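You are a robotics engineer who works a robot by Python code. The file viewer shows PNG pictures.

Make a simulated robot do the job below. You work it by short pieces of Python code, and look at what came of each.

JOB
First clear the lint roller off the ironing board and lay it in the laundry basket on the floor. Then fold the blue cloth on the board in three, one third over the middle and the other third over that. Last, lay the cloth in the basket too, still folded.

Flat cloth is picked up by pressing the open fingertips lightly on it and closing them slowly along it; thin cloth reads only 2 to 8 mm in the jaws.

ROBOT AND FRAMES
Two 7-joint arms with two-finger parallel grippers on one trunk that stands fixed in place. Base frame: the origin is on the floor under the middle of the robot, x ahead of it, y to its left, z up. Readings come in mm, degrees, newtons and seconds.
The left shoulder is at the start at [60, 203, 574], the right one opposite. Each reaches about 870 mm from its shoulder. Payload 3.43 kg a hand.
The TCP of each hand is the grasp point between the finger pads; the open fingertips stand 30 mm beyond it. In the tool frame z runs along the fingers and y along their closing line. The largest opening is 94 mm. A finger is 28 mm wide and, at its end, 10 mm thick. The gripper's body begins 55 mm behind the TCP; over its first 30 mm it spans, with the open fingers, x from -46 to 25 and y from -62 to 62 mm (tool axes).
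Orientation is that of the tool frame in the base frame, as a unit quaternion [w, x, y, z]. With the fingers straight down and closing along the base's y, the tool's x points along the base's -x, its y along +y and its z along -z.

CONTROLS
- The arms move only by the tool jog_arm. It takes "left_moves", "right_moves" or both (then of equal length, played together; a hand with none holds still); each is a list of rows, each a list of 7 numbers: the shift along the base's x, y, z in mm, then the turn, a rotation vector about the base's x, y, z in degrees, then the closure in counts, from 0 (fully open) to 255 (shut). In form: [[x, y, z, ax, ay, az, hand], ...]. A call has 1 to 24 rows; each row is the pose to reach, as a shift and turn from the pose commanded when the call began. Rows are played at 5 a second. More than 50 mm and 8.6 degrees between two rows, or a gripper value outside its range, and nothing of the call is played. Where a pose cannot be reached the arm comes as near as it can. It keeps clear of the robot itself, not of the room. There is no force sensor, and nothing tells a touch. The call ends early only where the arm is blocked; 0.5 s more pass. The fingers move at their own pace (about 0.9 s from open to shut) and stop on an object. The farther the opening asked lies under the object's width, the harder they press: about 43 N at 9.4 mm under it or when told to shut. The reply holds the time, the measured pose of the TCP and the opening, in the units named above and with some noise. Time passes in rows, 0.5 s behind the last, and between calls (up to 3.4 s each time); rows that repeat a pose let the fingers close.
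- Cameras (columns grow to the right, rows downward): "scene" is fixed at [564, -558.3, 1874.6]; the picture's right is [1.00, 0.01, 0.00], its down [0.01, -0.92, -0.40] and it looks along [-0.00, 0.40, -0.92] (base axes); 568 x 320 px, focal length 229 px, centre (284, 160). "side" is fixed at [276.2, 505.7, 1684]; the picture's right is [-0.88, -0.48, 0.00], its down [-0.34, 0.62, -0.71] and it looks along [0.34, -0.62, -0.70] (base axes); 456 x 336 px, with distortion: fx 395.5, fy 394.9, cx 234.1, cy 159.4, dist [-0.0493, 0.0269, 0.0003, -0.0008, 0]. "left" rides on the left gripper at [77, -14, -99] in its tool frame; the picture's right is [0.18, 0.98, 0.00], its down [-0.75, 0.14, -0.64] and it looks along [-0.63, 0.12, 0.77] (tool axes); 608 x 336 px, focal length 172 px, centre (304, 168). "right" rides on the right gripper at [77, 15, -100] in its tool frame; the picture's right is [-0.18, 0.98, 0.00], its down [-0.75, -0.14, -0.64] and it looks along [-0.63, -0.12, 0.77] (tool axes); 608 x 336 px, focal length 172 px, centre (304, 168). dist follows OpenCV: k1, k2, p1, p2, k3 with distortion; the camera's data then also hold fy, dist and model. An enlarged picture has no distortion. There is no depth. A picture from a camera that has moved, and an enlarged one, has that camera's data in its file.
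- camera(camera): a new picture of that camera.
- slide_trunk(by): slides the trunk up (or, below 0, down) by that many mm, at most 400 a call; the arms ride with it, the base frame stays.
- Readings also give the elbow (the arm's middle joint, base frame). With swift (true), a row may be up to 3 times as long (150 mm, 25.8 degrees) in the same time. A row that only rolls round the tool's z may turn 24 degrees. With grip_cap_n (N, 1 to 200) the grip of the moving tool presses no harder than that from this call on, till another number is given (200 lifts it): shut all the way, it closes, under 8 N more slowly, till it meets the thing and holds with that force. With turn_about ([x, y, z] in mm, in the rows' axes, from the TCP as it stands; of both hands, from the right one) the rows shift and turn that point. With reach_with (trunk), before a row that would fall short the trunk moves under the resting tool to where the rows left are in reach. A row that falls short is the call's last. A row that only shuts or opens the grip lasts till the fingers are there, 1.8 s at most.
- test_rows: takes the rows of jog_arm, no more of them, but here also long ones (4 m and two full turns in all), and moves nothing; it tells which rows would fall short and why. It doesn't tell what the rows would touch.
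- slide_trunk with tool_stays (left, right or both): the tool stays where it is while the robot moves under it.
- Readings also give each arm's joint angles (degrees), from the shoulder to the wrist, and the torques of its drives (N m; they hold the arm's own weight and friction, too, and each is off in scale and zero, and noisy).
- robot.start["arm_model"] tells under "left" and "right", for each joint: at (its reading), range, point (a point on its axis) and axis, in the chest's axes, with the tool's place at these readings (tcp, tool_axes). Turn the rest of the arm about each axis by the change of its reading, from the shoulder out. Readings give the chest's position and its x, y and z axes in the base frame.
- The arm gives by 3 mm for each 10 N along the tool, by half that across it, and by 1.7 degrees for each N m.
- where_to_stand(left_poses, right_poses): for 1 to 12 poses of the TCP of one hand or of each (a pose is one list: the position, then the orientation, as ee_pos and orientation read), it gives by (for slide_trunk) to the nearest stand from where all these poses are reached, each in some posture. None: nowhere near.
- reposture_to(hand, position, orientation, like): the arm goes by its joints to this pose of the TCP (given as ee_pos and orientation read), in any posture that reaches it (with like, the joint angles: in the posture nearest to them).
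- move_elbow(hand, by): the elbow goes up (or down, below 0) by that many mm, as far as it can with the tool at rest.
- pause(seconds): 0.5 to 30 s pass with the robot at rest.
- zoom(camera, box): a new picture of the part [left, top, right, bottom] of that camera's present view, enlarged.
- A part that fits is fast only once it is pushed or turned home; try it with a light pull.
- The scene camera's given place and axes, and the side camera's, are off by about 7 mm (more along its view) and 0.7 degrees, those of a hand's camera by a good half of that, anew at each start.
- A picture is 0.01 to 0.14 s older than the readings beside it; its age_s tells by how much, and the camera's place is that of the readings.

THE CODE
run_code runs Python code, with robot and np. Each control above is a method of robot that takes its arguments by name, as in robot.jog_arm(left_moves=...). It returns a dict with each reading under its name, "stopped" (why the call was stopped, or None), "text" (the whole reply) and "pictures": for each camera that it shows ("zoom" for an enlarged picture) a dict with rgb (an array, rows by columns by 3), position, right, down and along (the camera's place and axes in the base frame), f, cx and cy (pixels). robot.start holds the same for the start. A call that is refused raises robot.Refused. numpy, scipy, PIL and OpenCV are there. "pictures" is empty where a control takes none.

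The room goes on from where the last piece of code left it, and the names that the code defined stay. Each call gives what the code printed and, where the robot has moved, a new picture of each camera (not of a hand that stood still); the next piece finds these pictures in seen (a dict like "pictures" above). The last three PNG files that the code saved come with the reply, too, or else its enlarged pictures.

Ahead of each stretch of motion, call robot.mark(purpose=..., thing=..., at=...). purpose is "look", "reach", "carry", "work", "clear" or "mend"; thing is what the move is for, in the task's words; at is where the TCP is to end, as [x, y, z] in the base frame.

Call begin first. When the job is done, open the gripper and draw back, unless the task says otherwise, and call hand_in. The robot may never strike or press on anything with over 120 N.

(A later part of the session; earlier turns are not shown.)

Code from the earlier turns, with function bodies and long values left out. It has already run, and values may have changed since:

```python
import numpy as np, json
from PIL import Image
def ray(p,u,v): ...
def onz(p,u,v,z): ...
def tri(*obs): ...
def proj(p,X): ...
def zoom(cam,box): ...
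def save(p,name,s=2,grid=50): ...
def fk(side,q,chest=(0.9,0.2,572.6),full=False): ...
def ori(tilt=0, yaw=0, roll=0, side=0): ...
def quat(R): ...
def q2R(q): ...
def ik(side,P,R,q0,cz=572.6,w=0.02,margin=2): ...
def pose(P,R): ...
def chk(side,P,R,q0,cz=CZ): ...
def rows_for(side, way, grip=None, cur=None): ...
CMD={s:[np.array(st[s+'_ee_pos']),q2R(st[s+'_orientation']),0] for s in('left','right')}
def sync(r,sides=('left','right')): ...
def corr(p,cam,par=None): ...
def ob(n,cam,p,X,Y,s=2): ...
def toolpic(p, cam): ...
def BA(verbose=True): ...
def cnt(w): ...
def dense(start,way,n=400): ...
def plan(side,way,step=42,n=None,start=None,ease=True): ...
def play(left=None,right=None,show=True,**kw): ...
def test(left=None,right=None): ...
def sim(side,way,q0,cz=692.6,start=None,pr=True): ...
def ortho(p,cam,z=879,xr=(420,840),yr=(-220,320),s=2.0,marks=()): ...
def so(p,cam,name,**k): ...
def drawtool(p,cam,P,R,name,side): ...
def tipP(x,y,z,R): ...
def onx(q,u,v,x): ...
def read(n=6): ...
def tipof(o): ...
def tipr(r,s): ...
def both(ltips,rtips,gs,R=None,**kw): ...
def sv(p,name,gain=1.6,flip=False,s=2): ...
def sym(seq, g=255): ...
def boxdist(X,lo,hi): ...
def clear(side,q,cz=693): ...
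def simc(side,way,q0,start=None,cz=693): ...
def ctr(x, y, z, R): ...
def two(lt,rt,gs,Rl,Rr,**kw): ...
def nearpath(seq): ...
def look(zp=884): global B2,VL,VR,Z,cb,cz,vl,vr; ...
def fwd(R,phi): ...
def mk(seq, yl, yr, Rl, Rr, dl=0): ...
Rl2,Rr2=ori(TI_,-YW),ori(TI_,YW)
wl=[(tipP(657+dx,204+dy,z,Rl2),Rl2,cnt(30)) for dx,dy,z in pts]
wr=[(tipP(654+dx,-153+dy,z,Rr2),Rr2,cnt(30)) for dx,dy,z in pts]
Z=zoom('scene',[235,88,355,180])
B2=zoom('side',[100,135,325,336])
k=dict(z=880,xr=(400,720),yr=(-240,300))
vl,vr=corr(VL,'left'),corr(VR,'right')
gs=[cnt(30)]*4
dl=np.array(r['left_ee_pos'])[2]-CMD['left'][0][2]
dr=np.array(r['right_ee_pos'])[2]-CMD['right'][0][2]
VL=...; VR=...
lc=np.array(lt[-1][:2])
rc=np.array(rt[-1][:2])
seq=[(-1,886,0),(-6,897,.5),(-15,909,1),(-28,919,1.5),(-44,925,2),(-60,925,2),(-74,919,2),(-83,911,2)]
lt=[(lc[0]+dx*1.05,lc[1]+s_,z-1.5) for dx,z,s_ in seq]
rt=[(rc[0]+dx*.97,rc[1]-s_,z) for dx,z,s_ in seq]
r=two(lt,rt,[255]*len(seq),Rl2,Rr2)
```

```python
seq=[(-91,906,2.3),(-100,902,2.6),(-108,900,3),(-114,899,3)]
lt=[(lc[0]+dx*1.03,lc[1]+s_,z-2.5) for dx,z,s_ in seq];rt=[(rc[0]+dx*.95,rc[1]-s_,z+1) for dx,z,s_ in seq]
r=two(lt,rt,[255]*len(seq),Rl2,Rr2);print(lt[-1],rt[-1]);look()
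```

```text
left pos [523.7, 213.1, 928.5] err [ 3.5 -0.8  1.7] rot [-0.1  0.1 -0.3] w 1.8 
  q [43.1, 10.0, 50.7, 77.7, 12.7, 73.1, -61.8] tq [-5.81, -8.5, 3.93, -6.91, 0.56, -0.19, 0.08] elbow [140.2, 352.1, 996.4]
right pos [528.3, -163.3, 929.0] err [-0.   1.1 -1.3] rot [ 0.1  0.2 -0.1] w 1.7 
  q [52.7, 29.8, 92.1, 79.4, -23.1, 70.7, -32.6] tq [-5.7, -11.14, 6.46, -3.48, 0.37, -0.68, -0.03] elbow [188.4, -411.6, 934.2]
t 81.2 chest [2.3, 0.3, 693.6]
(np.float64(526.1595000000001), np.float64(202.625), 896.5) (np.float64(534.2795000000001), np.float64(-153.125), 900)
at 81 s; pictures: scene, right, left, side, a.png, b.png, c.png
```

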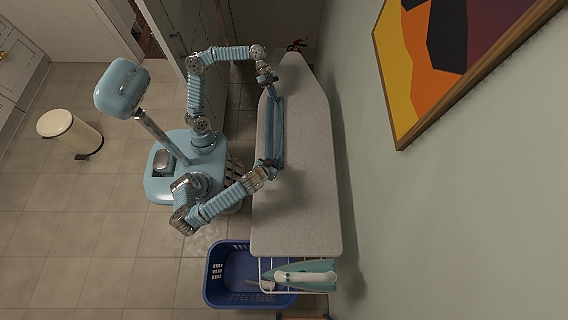

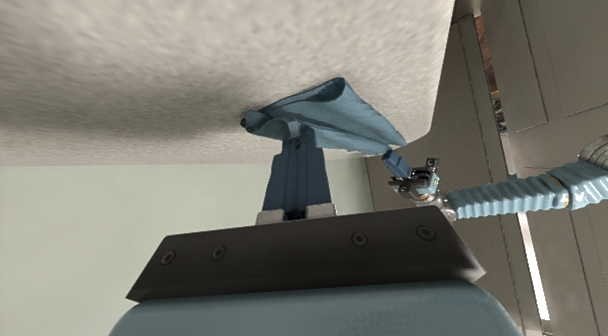

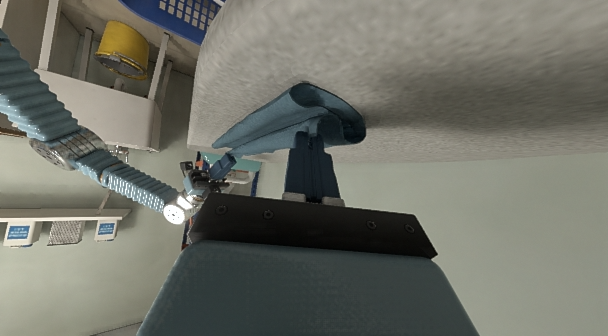

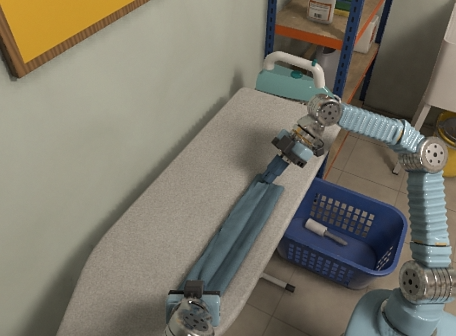

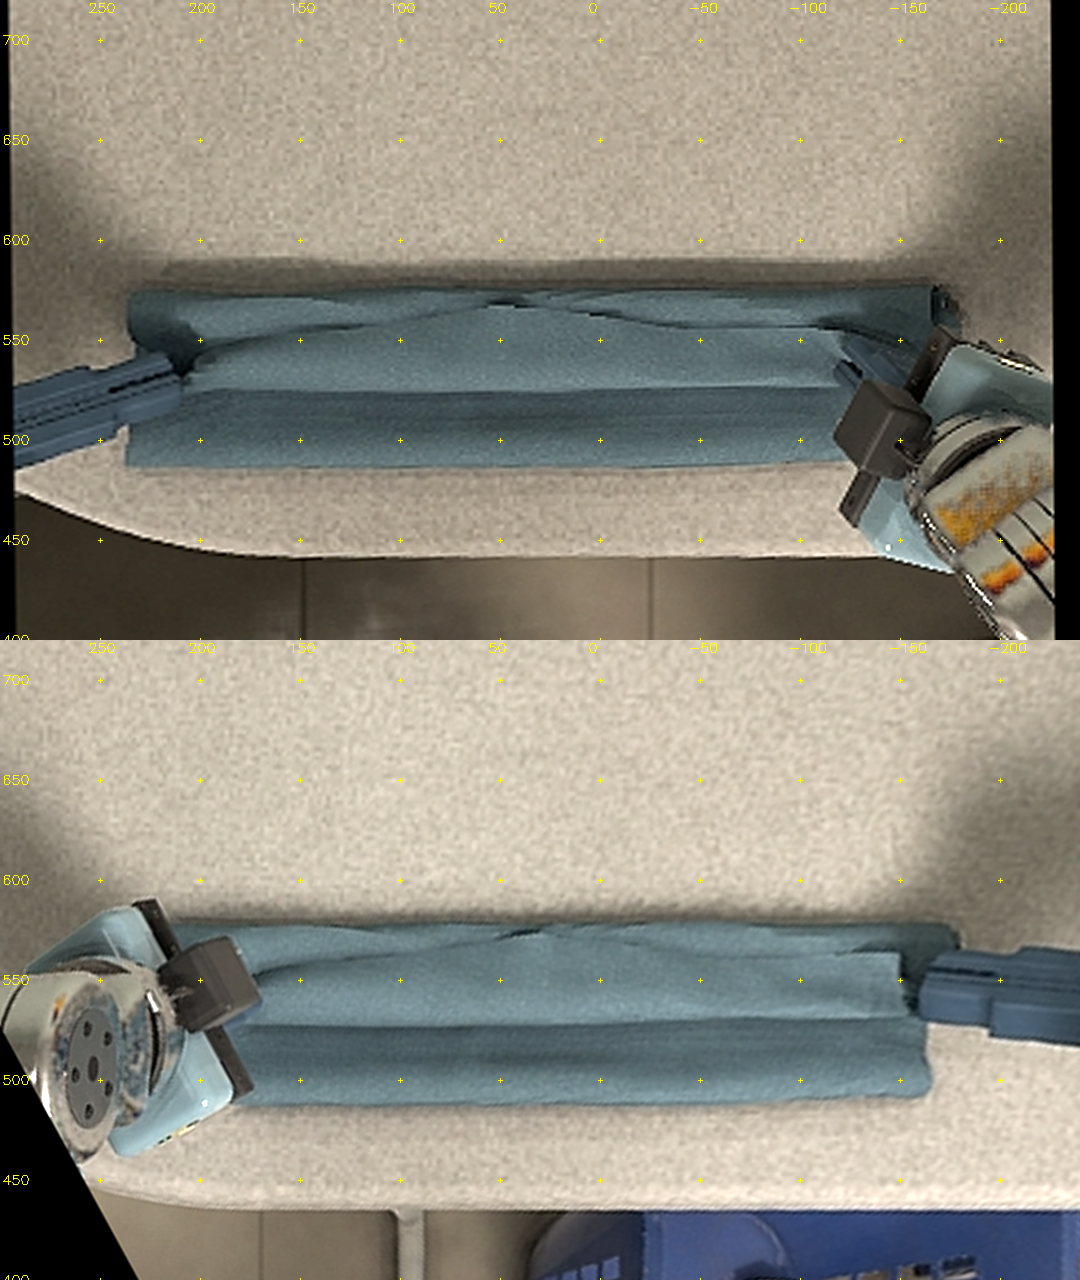

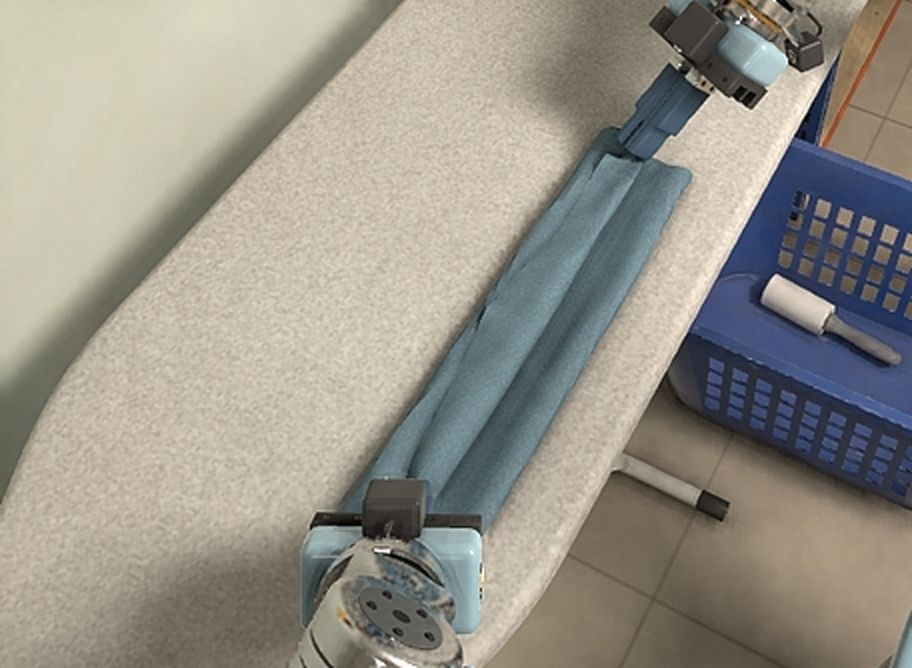

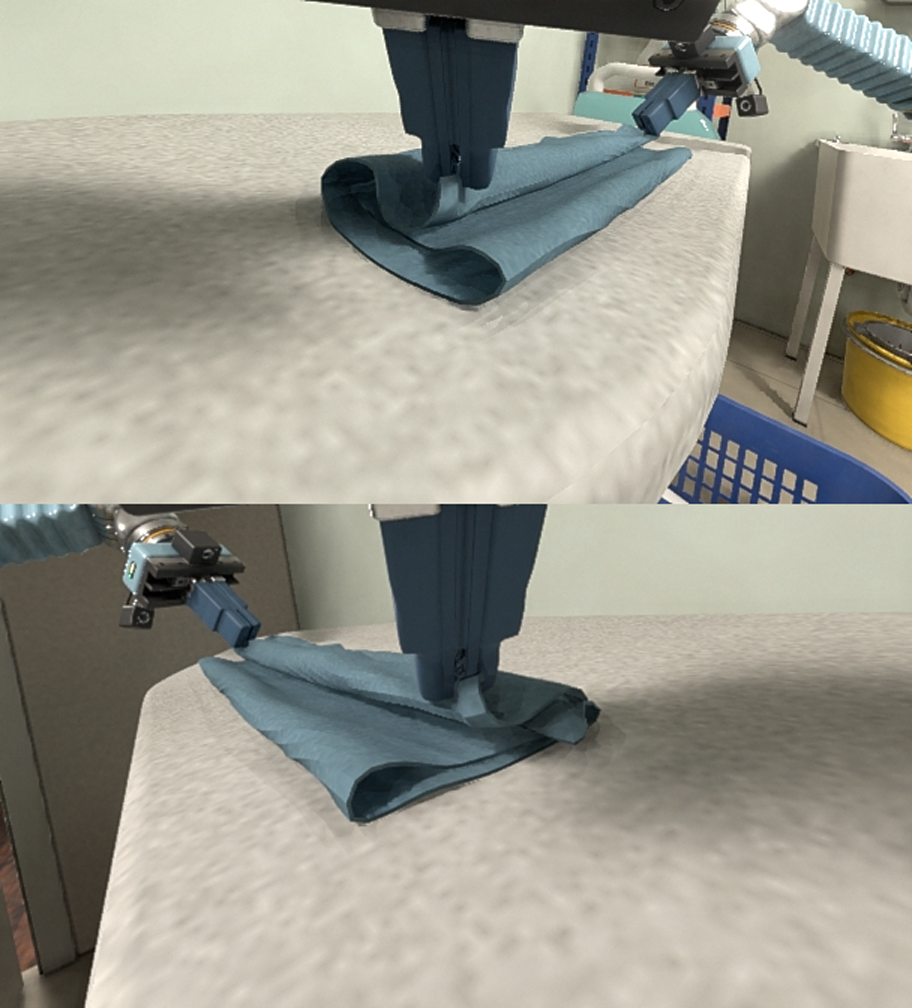

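```python
l0=np.array(lt[-1]);r0=np.array(rt[-1])
seq=[(4,2,0),(7,2,0),(3.5,2,9),(0,2,18),(-4,2,27)]
lt=[(l0[0]+dx,l0[1]-w*.1,l0[2]+dz_) for dx,dz_,w in seq];rt=[(r0[0]+dx,r0[1]+w*.1,r0[2]+dz_) for dx,dz_,w in seq]
r=two(lt,rt,[cnt(w) for _,_,w in seq],Rl2,Rr2);print(lt[-1],rt[-1]);look()
```

```text
left pos [518.2, 212.5, 929.7] err [2.  1.3 0.9] rot [-0.1 -0.1 -0.1] w 26.9 
  q [43.7, 8.9, 50.7, 78.8, 13.9, 72.7, -62.4] tq [-6.08, -8.01, 3.83, -6.85, 0.54, -0.15, 0.09] elbow [134.3, 350.6, 998.2]
right pos [522.8, -161.4, 931.1] err [-1.5  0.3 -1.2] rot [-0.   0.1 -0.2] w 27.0 
  q [53.9, 29.2, 93.0, 80.2, -22.4, 70.4, -32.5] tq [-5.81, -10.71, 6.49, -3.38, 0.41, -0.8, -0.06] elbow [187.0, -408.9, 935.8]
t 86.2 chest [2.1, 0.2, 693.6]
(np.float64(522.1595000000001), np.float64(199.925), np.float64(898.5)) (np.float64(530.2795000000001), np.float64(-150.425), np.float64(902.0))
at 86 s; pictures: scene, right, left, side, a.png, b.png, c.png
```

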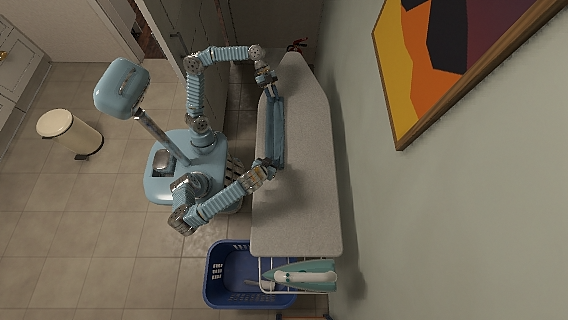

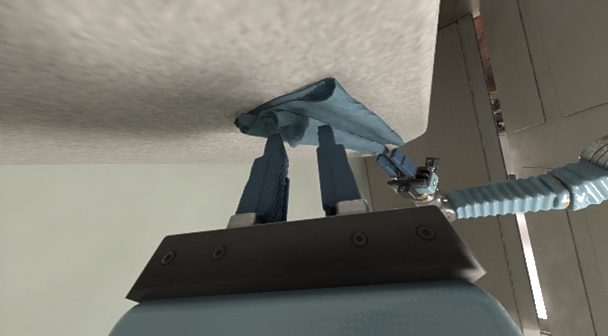

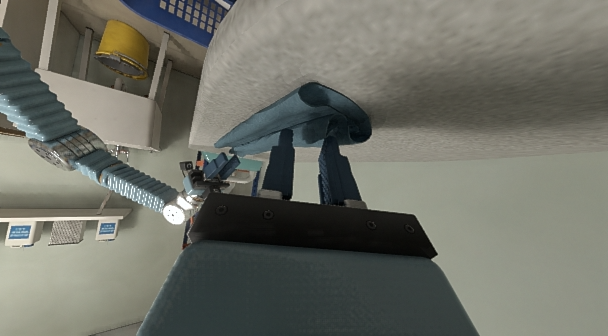

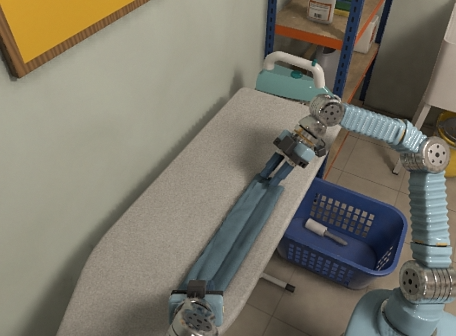

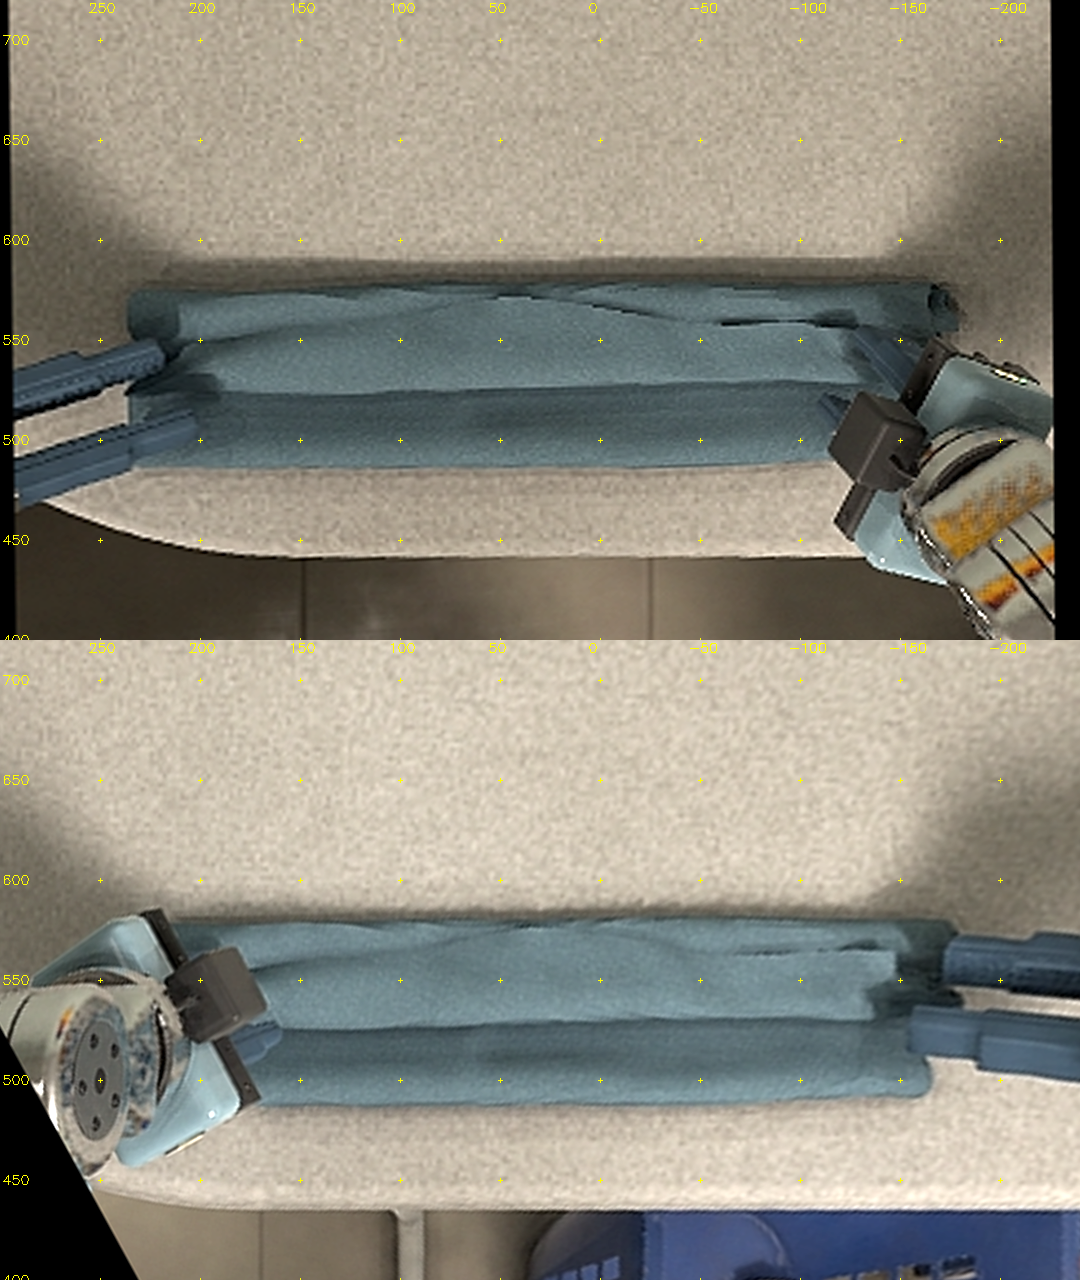

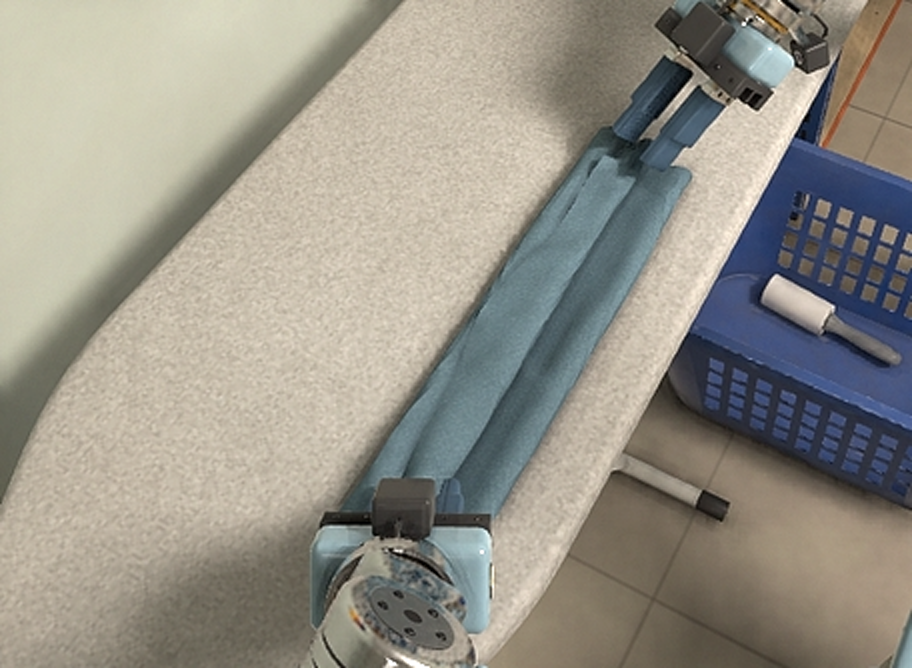

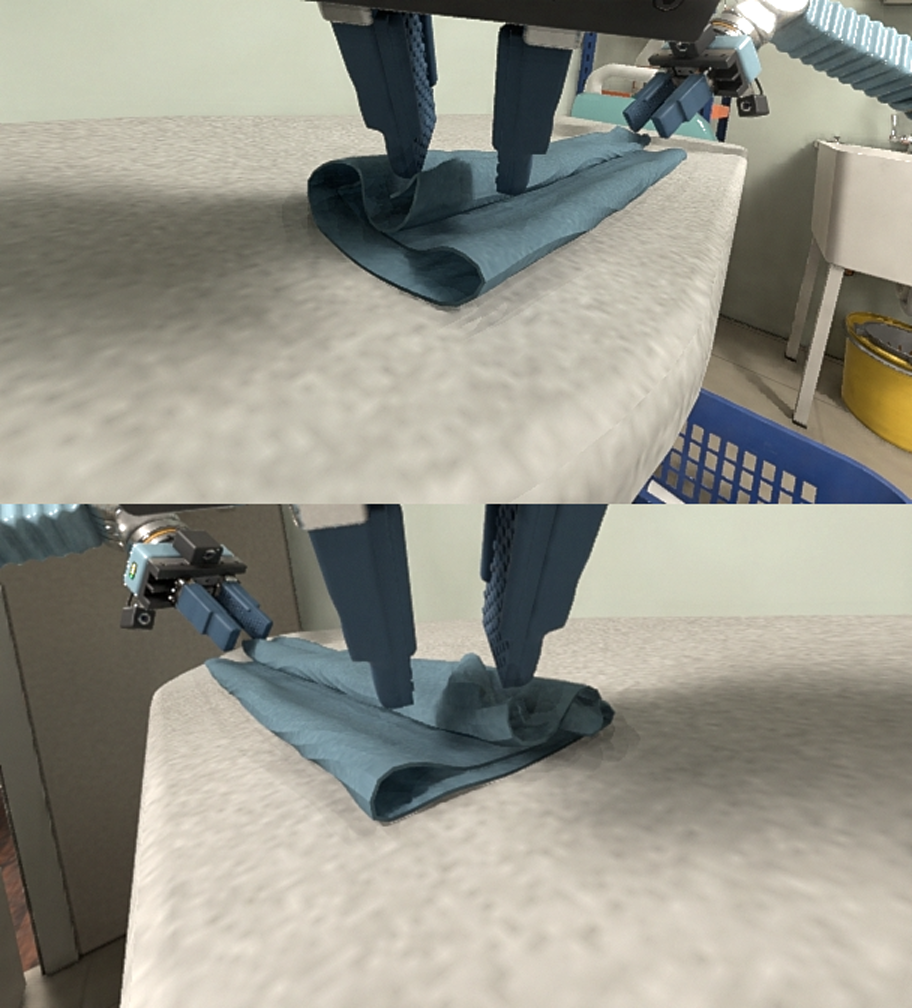

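```python
Rl3,Rr3=ori(25,-90),ori(25,90);W=84
def fp(xf,y,z,R,w=W): return (tipP(xf-w/2,y,z,R),R,cnt(w))
upl=(tipP(521,196,922,ori(44,-66)),ori(44,-66),cnt(32));upr=(tipP(529,-146,925,ori(44,66)),ori(44,66),cnt(32))
yl,yr=120,-45
wl=[upl,fp(553,yl,918,Rl3)];wr=[upr,fp(554.5,yr,920,Rr3)]
stroke=[(554,902),(553,892),(545,890.5),(533,890.5),(521,891.5),(510,894.5),(499,899),(488,904),(478,914)]
sl=[fp(x-2,yl,z-1.5,Rl3) for x,z in stroke];sr=[fp(x+1,yr,z+.7,Rr3) for x,z in stroke]
t=robot.test_rows(left_moves=rows_for('left',wl+sl),right_moves=rows_for('right',wr+sr))['text'];print(t)
simc('left',wl+sl,r['left_joint angles']);simc('right',wr+sr,r['right_joint angles'])
if t.startswith('every'):
    robot.mark(purpose='mend',thing='blue cloth',at=sr[-1][0].tolist())
    r=play(left=plan('left',wl,n=7)+sl[:2],right=plan('right',wr,n=7)+sr[:2]);look()
```

```text
every row is in reach
left min clearance forearm/elbow/camera [143 135  80] at [4 4 0] of 8 end q [ 18.  13.  51.  72.  -6.  96. -59.]
right min clearance forearm/elbow/camera [96 84 84] at [5 4 0] of 8 end q [ 17.  32.  82.  70. -30.  99. -34.]
left pos [508.3, 120.3, 924.4] err [-0.7 -0.1  1. ] rot [-0.   0.2 -0. ] w 83.9 
  q [11.3, 27.8, 51.5, 58.4, -17.7, 99.8, -57.4] tq [-7.27, -10.64, 4.6, -4.91, 0.44, -0.15, -0.01] elbow [241.5, 310.9, 967.2]
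right pos [511.8, -44.2, 925.4] err [-0.2  1.2 -0.2] rot [ 0.1  0.3 -0. ] w 84.3 
  q [6.6, 40.0, 71.6, 54.9, -35.8, 102.3, -41.7] tq [-7.44, -12.93, 5.35, -2.33, 0.33, -0.44, -0.02] elbow [291.2, -284.0, 937.0]
t 88.3 chest [2.0, 0.6, 692.5]
at 88 s; pictures: scene, right, left, side, a.png, b.png, c.png
```

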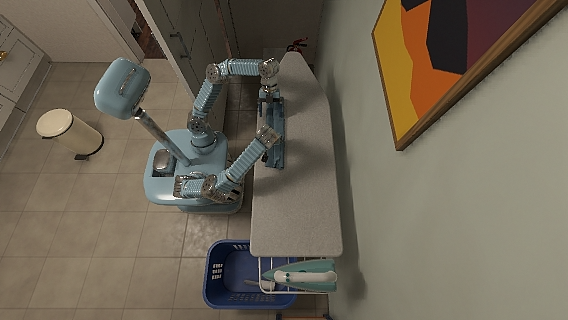

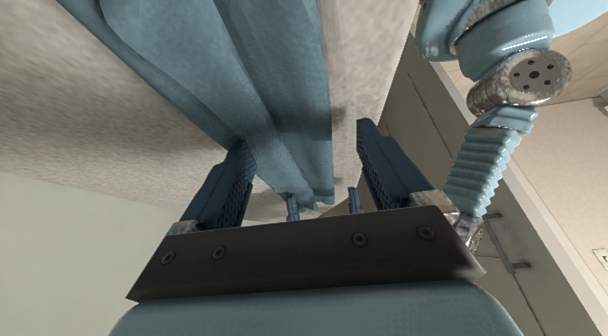

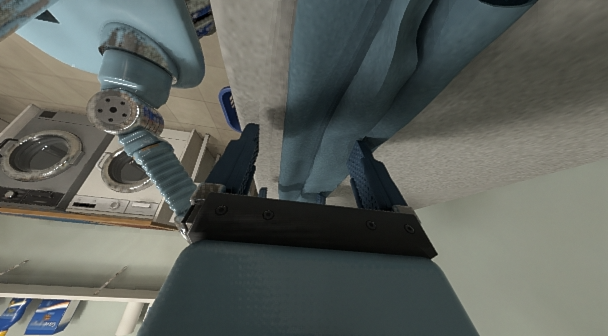

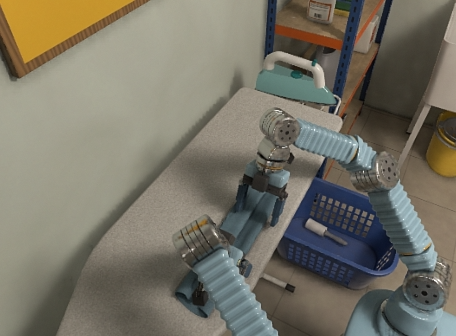

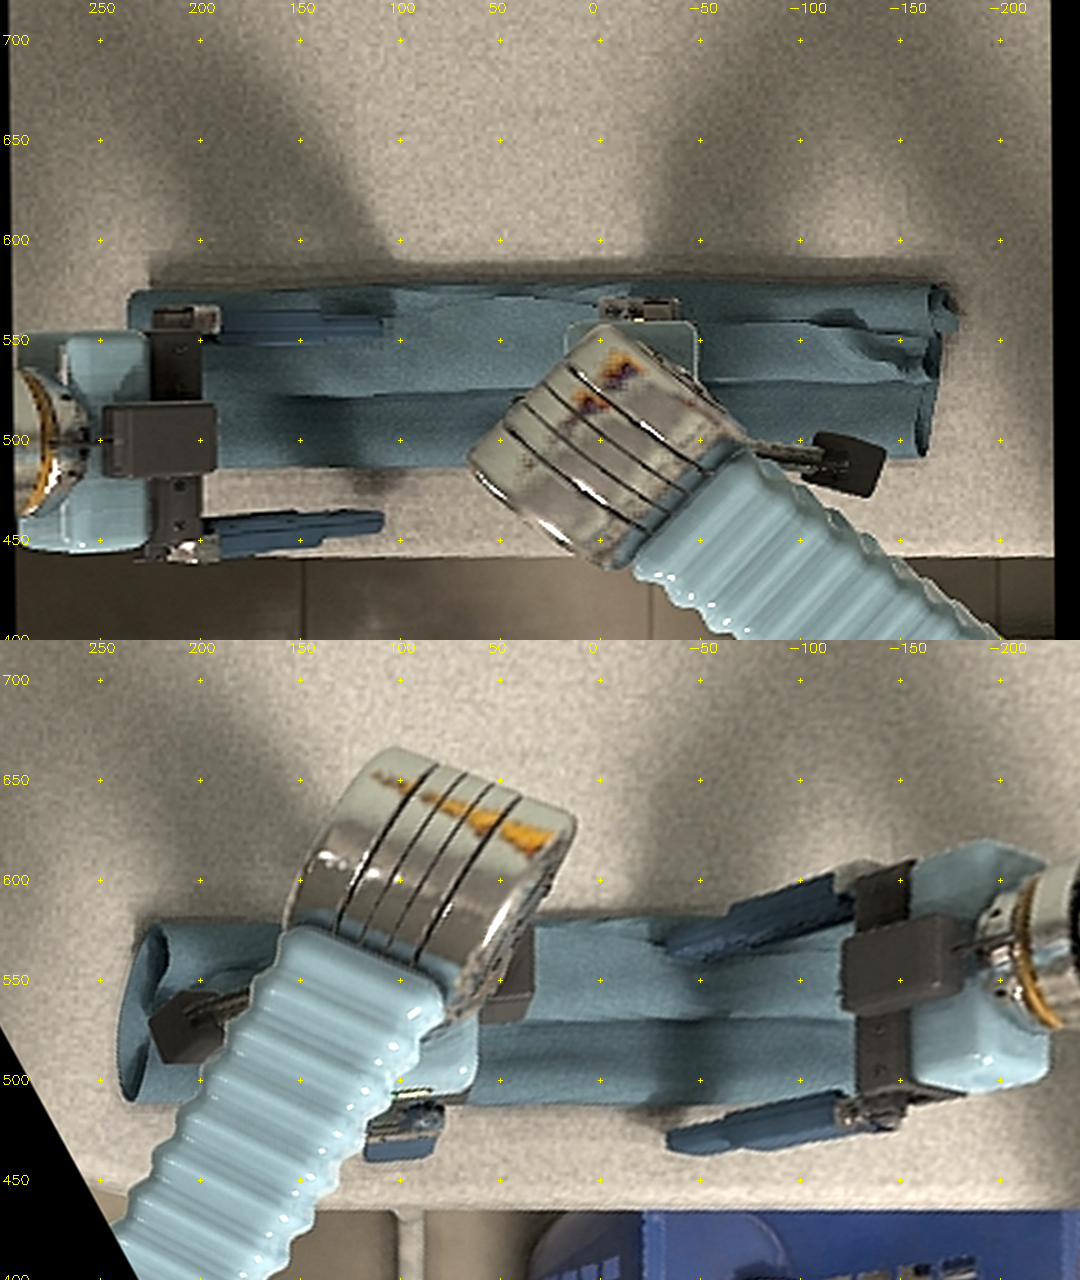

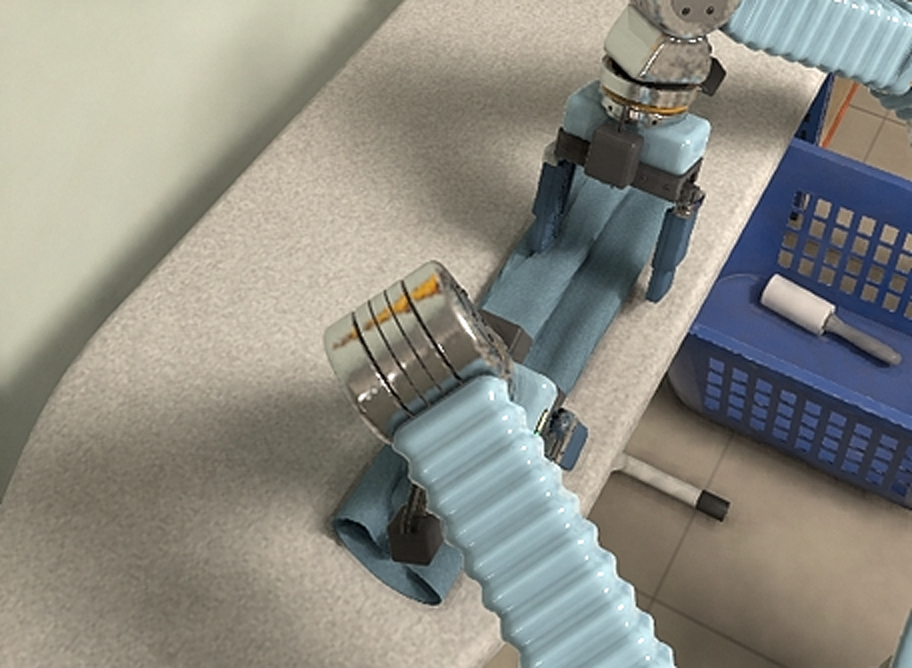

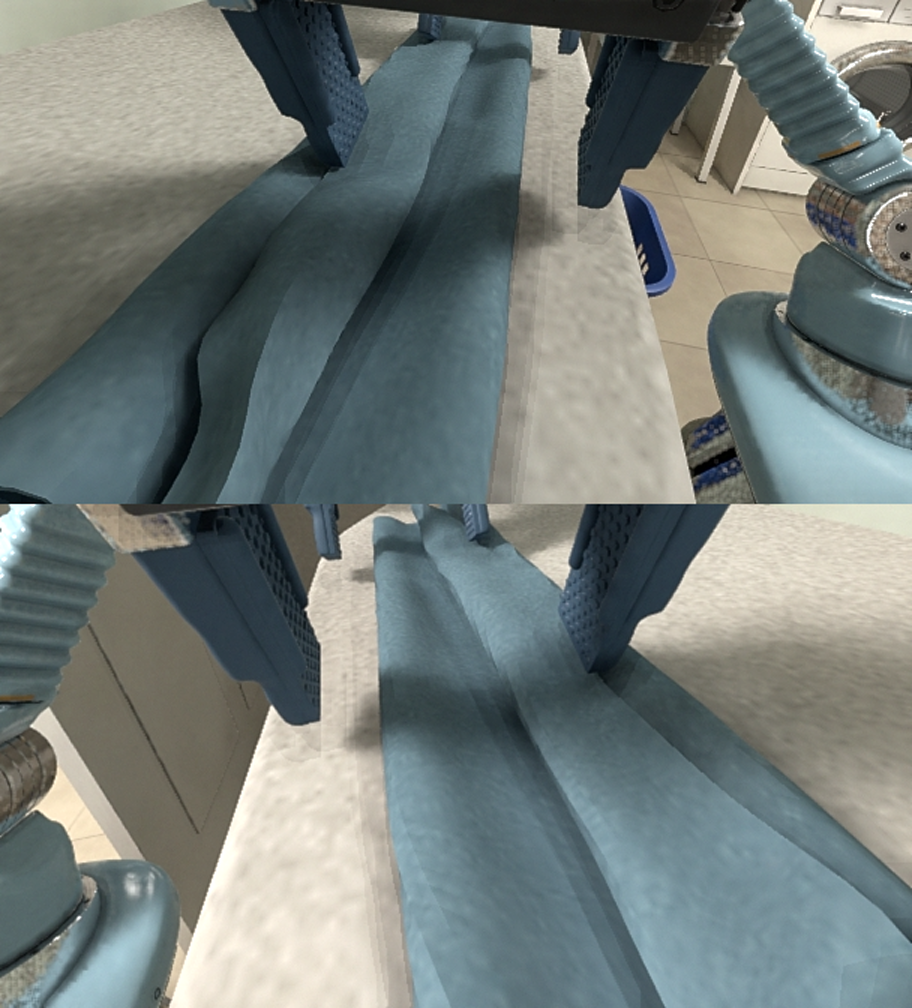

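```python
r=play(left=sl[2:8],right=sr[2:8]);look()
```

```text
left pos [444.3, 120.5, 938.2] err [0.3 0.1 2.8] rot [-0.1  0.1  0.1] w 83.9 
  q [20.2, 15.3, 54.2, 72.6, -8.2, 95.4, -58.2] tq [-6.43, -7.78, 3.92, -6.05, 0.33, 0.0, 0.11] elbow [173.2, 321.3, 995.9]
right pos [445.9, -45.5, 937.2] err [-1.1 -0.1 -0.4] rot [ 0.1  0.3 -0.1] w 84.3 
  q [16.9, 32.0, 79.6, 70.3, -29.0, 97.3, -35.5] tq [-7.56, -10.23, 5.14, -3.42, 0.24, -0.33, -0.11] elbow [246.6, -320.6, 958.5]
t 90.0 chest [0.9, 1.4, 694.0]
at 90 s; pictures: scene, right, left, side, a.png, b.png, c.png
```

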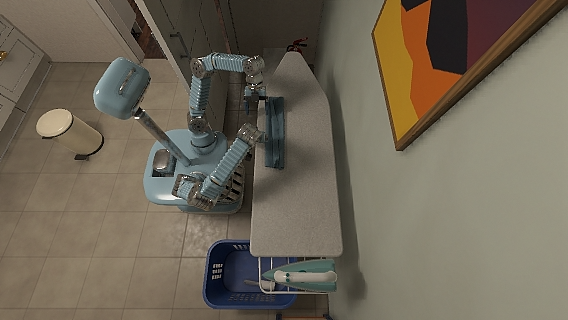

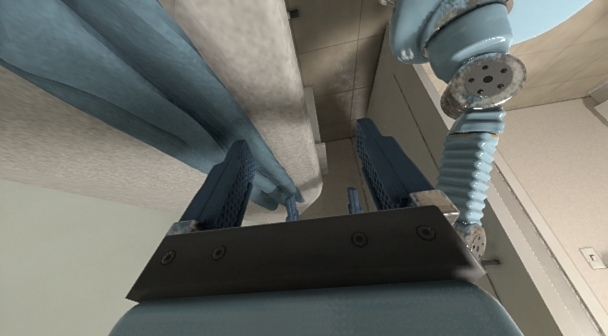

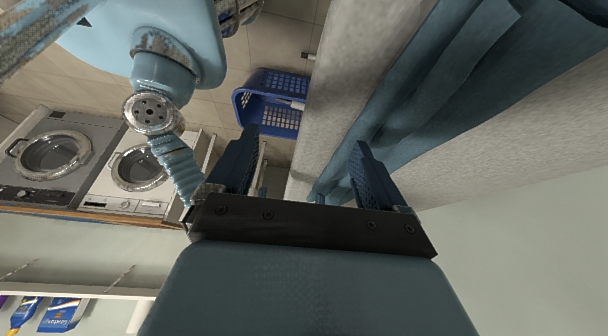

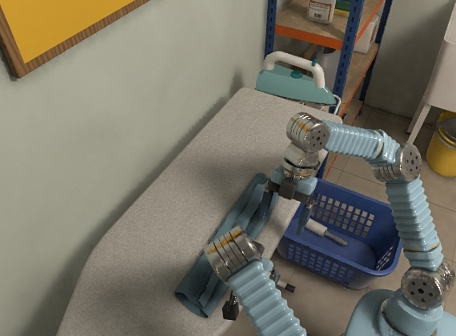

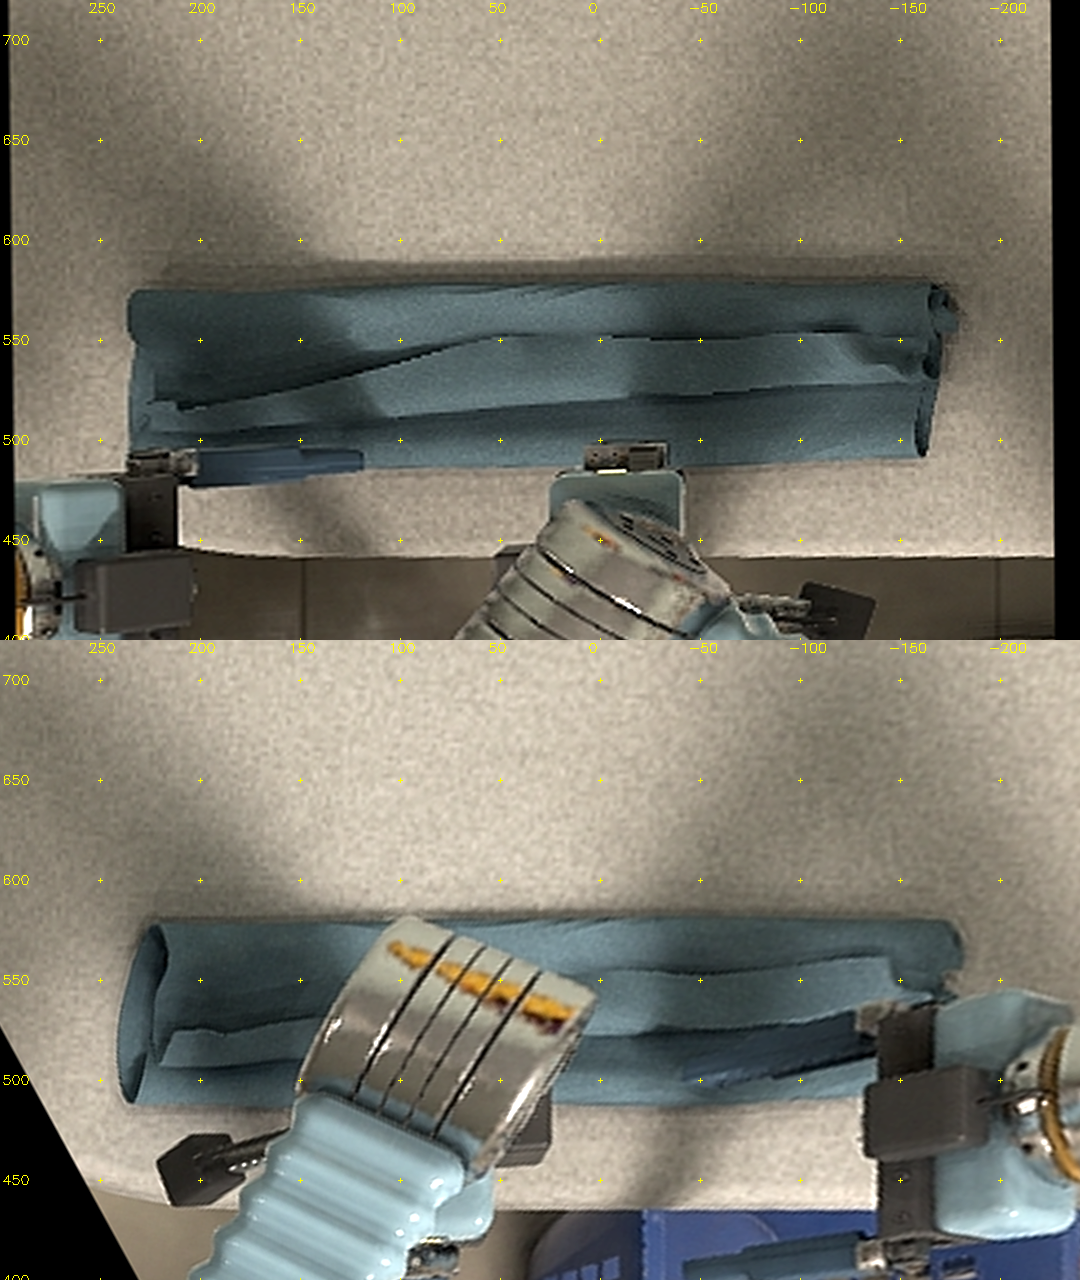

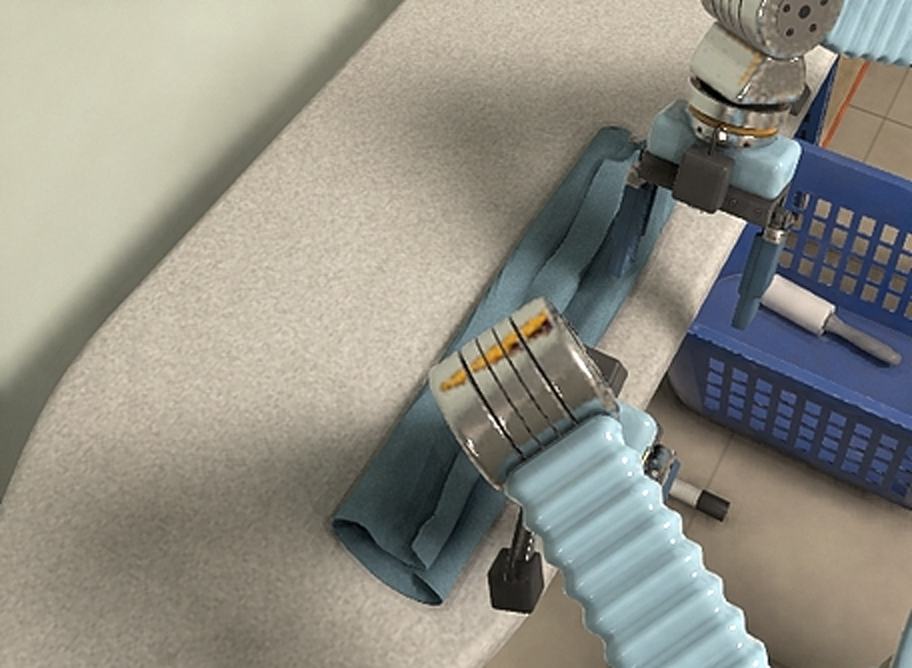

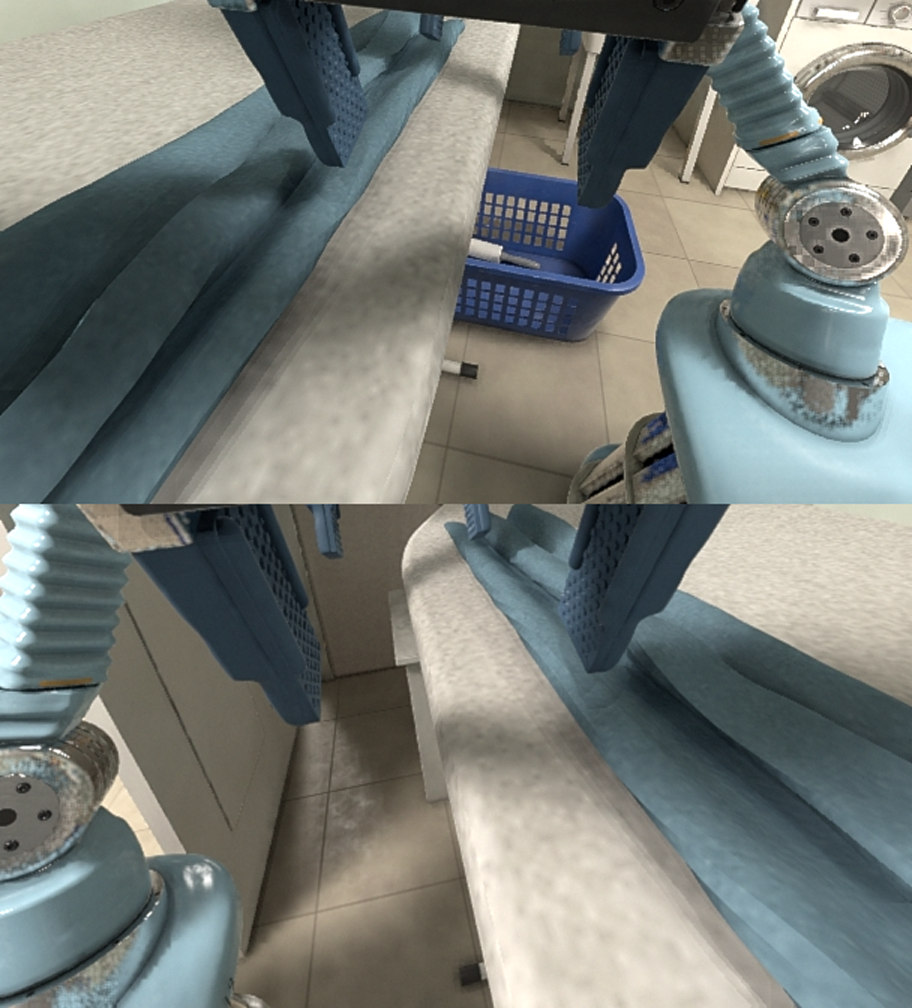

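```python
yl,yr=92,-75
sl=[fp(x-.5,yl,z-1.8,Rl3) for x,z in[(495,916),(520,921),(541,916),(547,903),(547,891),(545,888),(535,888),(524,888.5),(513,890),(503,893),(493,896),(483,899),(473,903)]]
sr=[fp(x+.7,yr,z+.3,Rr3) for x,z in[(499,916),(528,921),(553,916),(560,903),(560,891),(558,888.5),(547,888),(535,888),(523,888.5),(511,891),(500,894),(489,897),(478,901)]]
sl[0]=fp(495,112,914,Rl3);sr[0]=fp(499,-53,916,Rr3);sl[1]=fp(520,100,919,Rl3);sr[1]=fp(528,-66,921,Rr3)
test(left=sl,right=sr)
robot.mark(purpose='mend',thing='blue cloth',at=sr[-1][0].tolist())
r=play(left=sl[:8],right=sr[:8]);look()
```

```text
every row is in reach
left pos [482.3, 92.1, 920.5] err [ 0.8 -0.3  0.9] rot [0.  0.  0.1] w 83.9 
  q [13.4, 24.2, 54.9, 67.2, -15.9, 94.8, -53.3] tq [-6.87, -9.6, 4.63, -5.38, 0.43, -0.04, 0.04] elbow [222.8, 314.5, 979.0]
right pos [492.9, -76.6, 921.3] err [-0.8 -1.2  0.1] rot [ 0.1  0.3 -0.1] w 84.3 
  q [16.8, 36.6, 77.4, 63.5, -33.3, 100.3, -41.7] tq [-8.35, -11.62, 5.25, -2.9, 0.25, -0.28, -0.1] elbow [274.4, -319.1, 937.7]
t 92.2 chest [1.1, 1.3, 693.7]
at 92 s; pictures: scene, right, left, side, a.png, b.png, c.png
```

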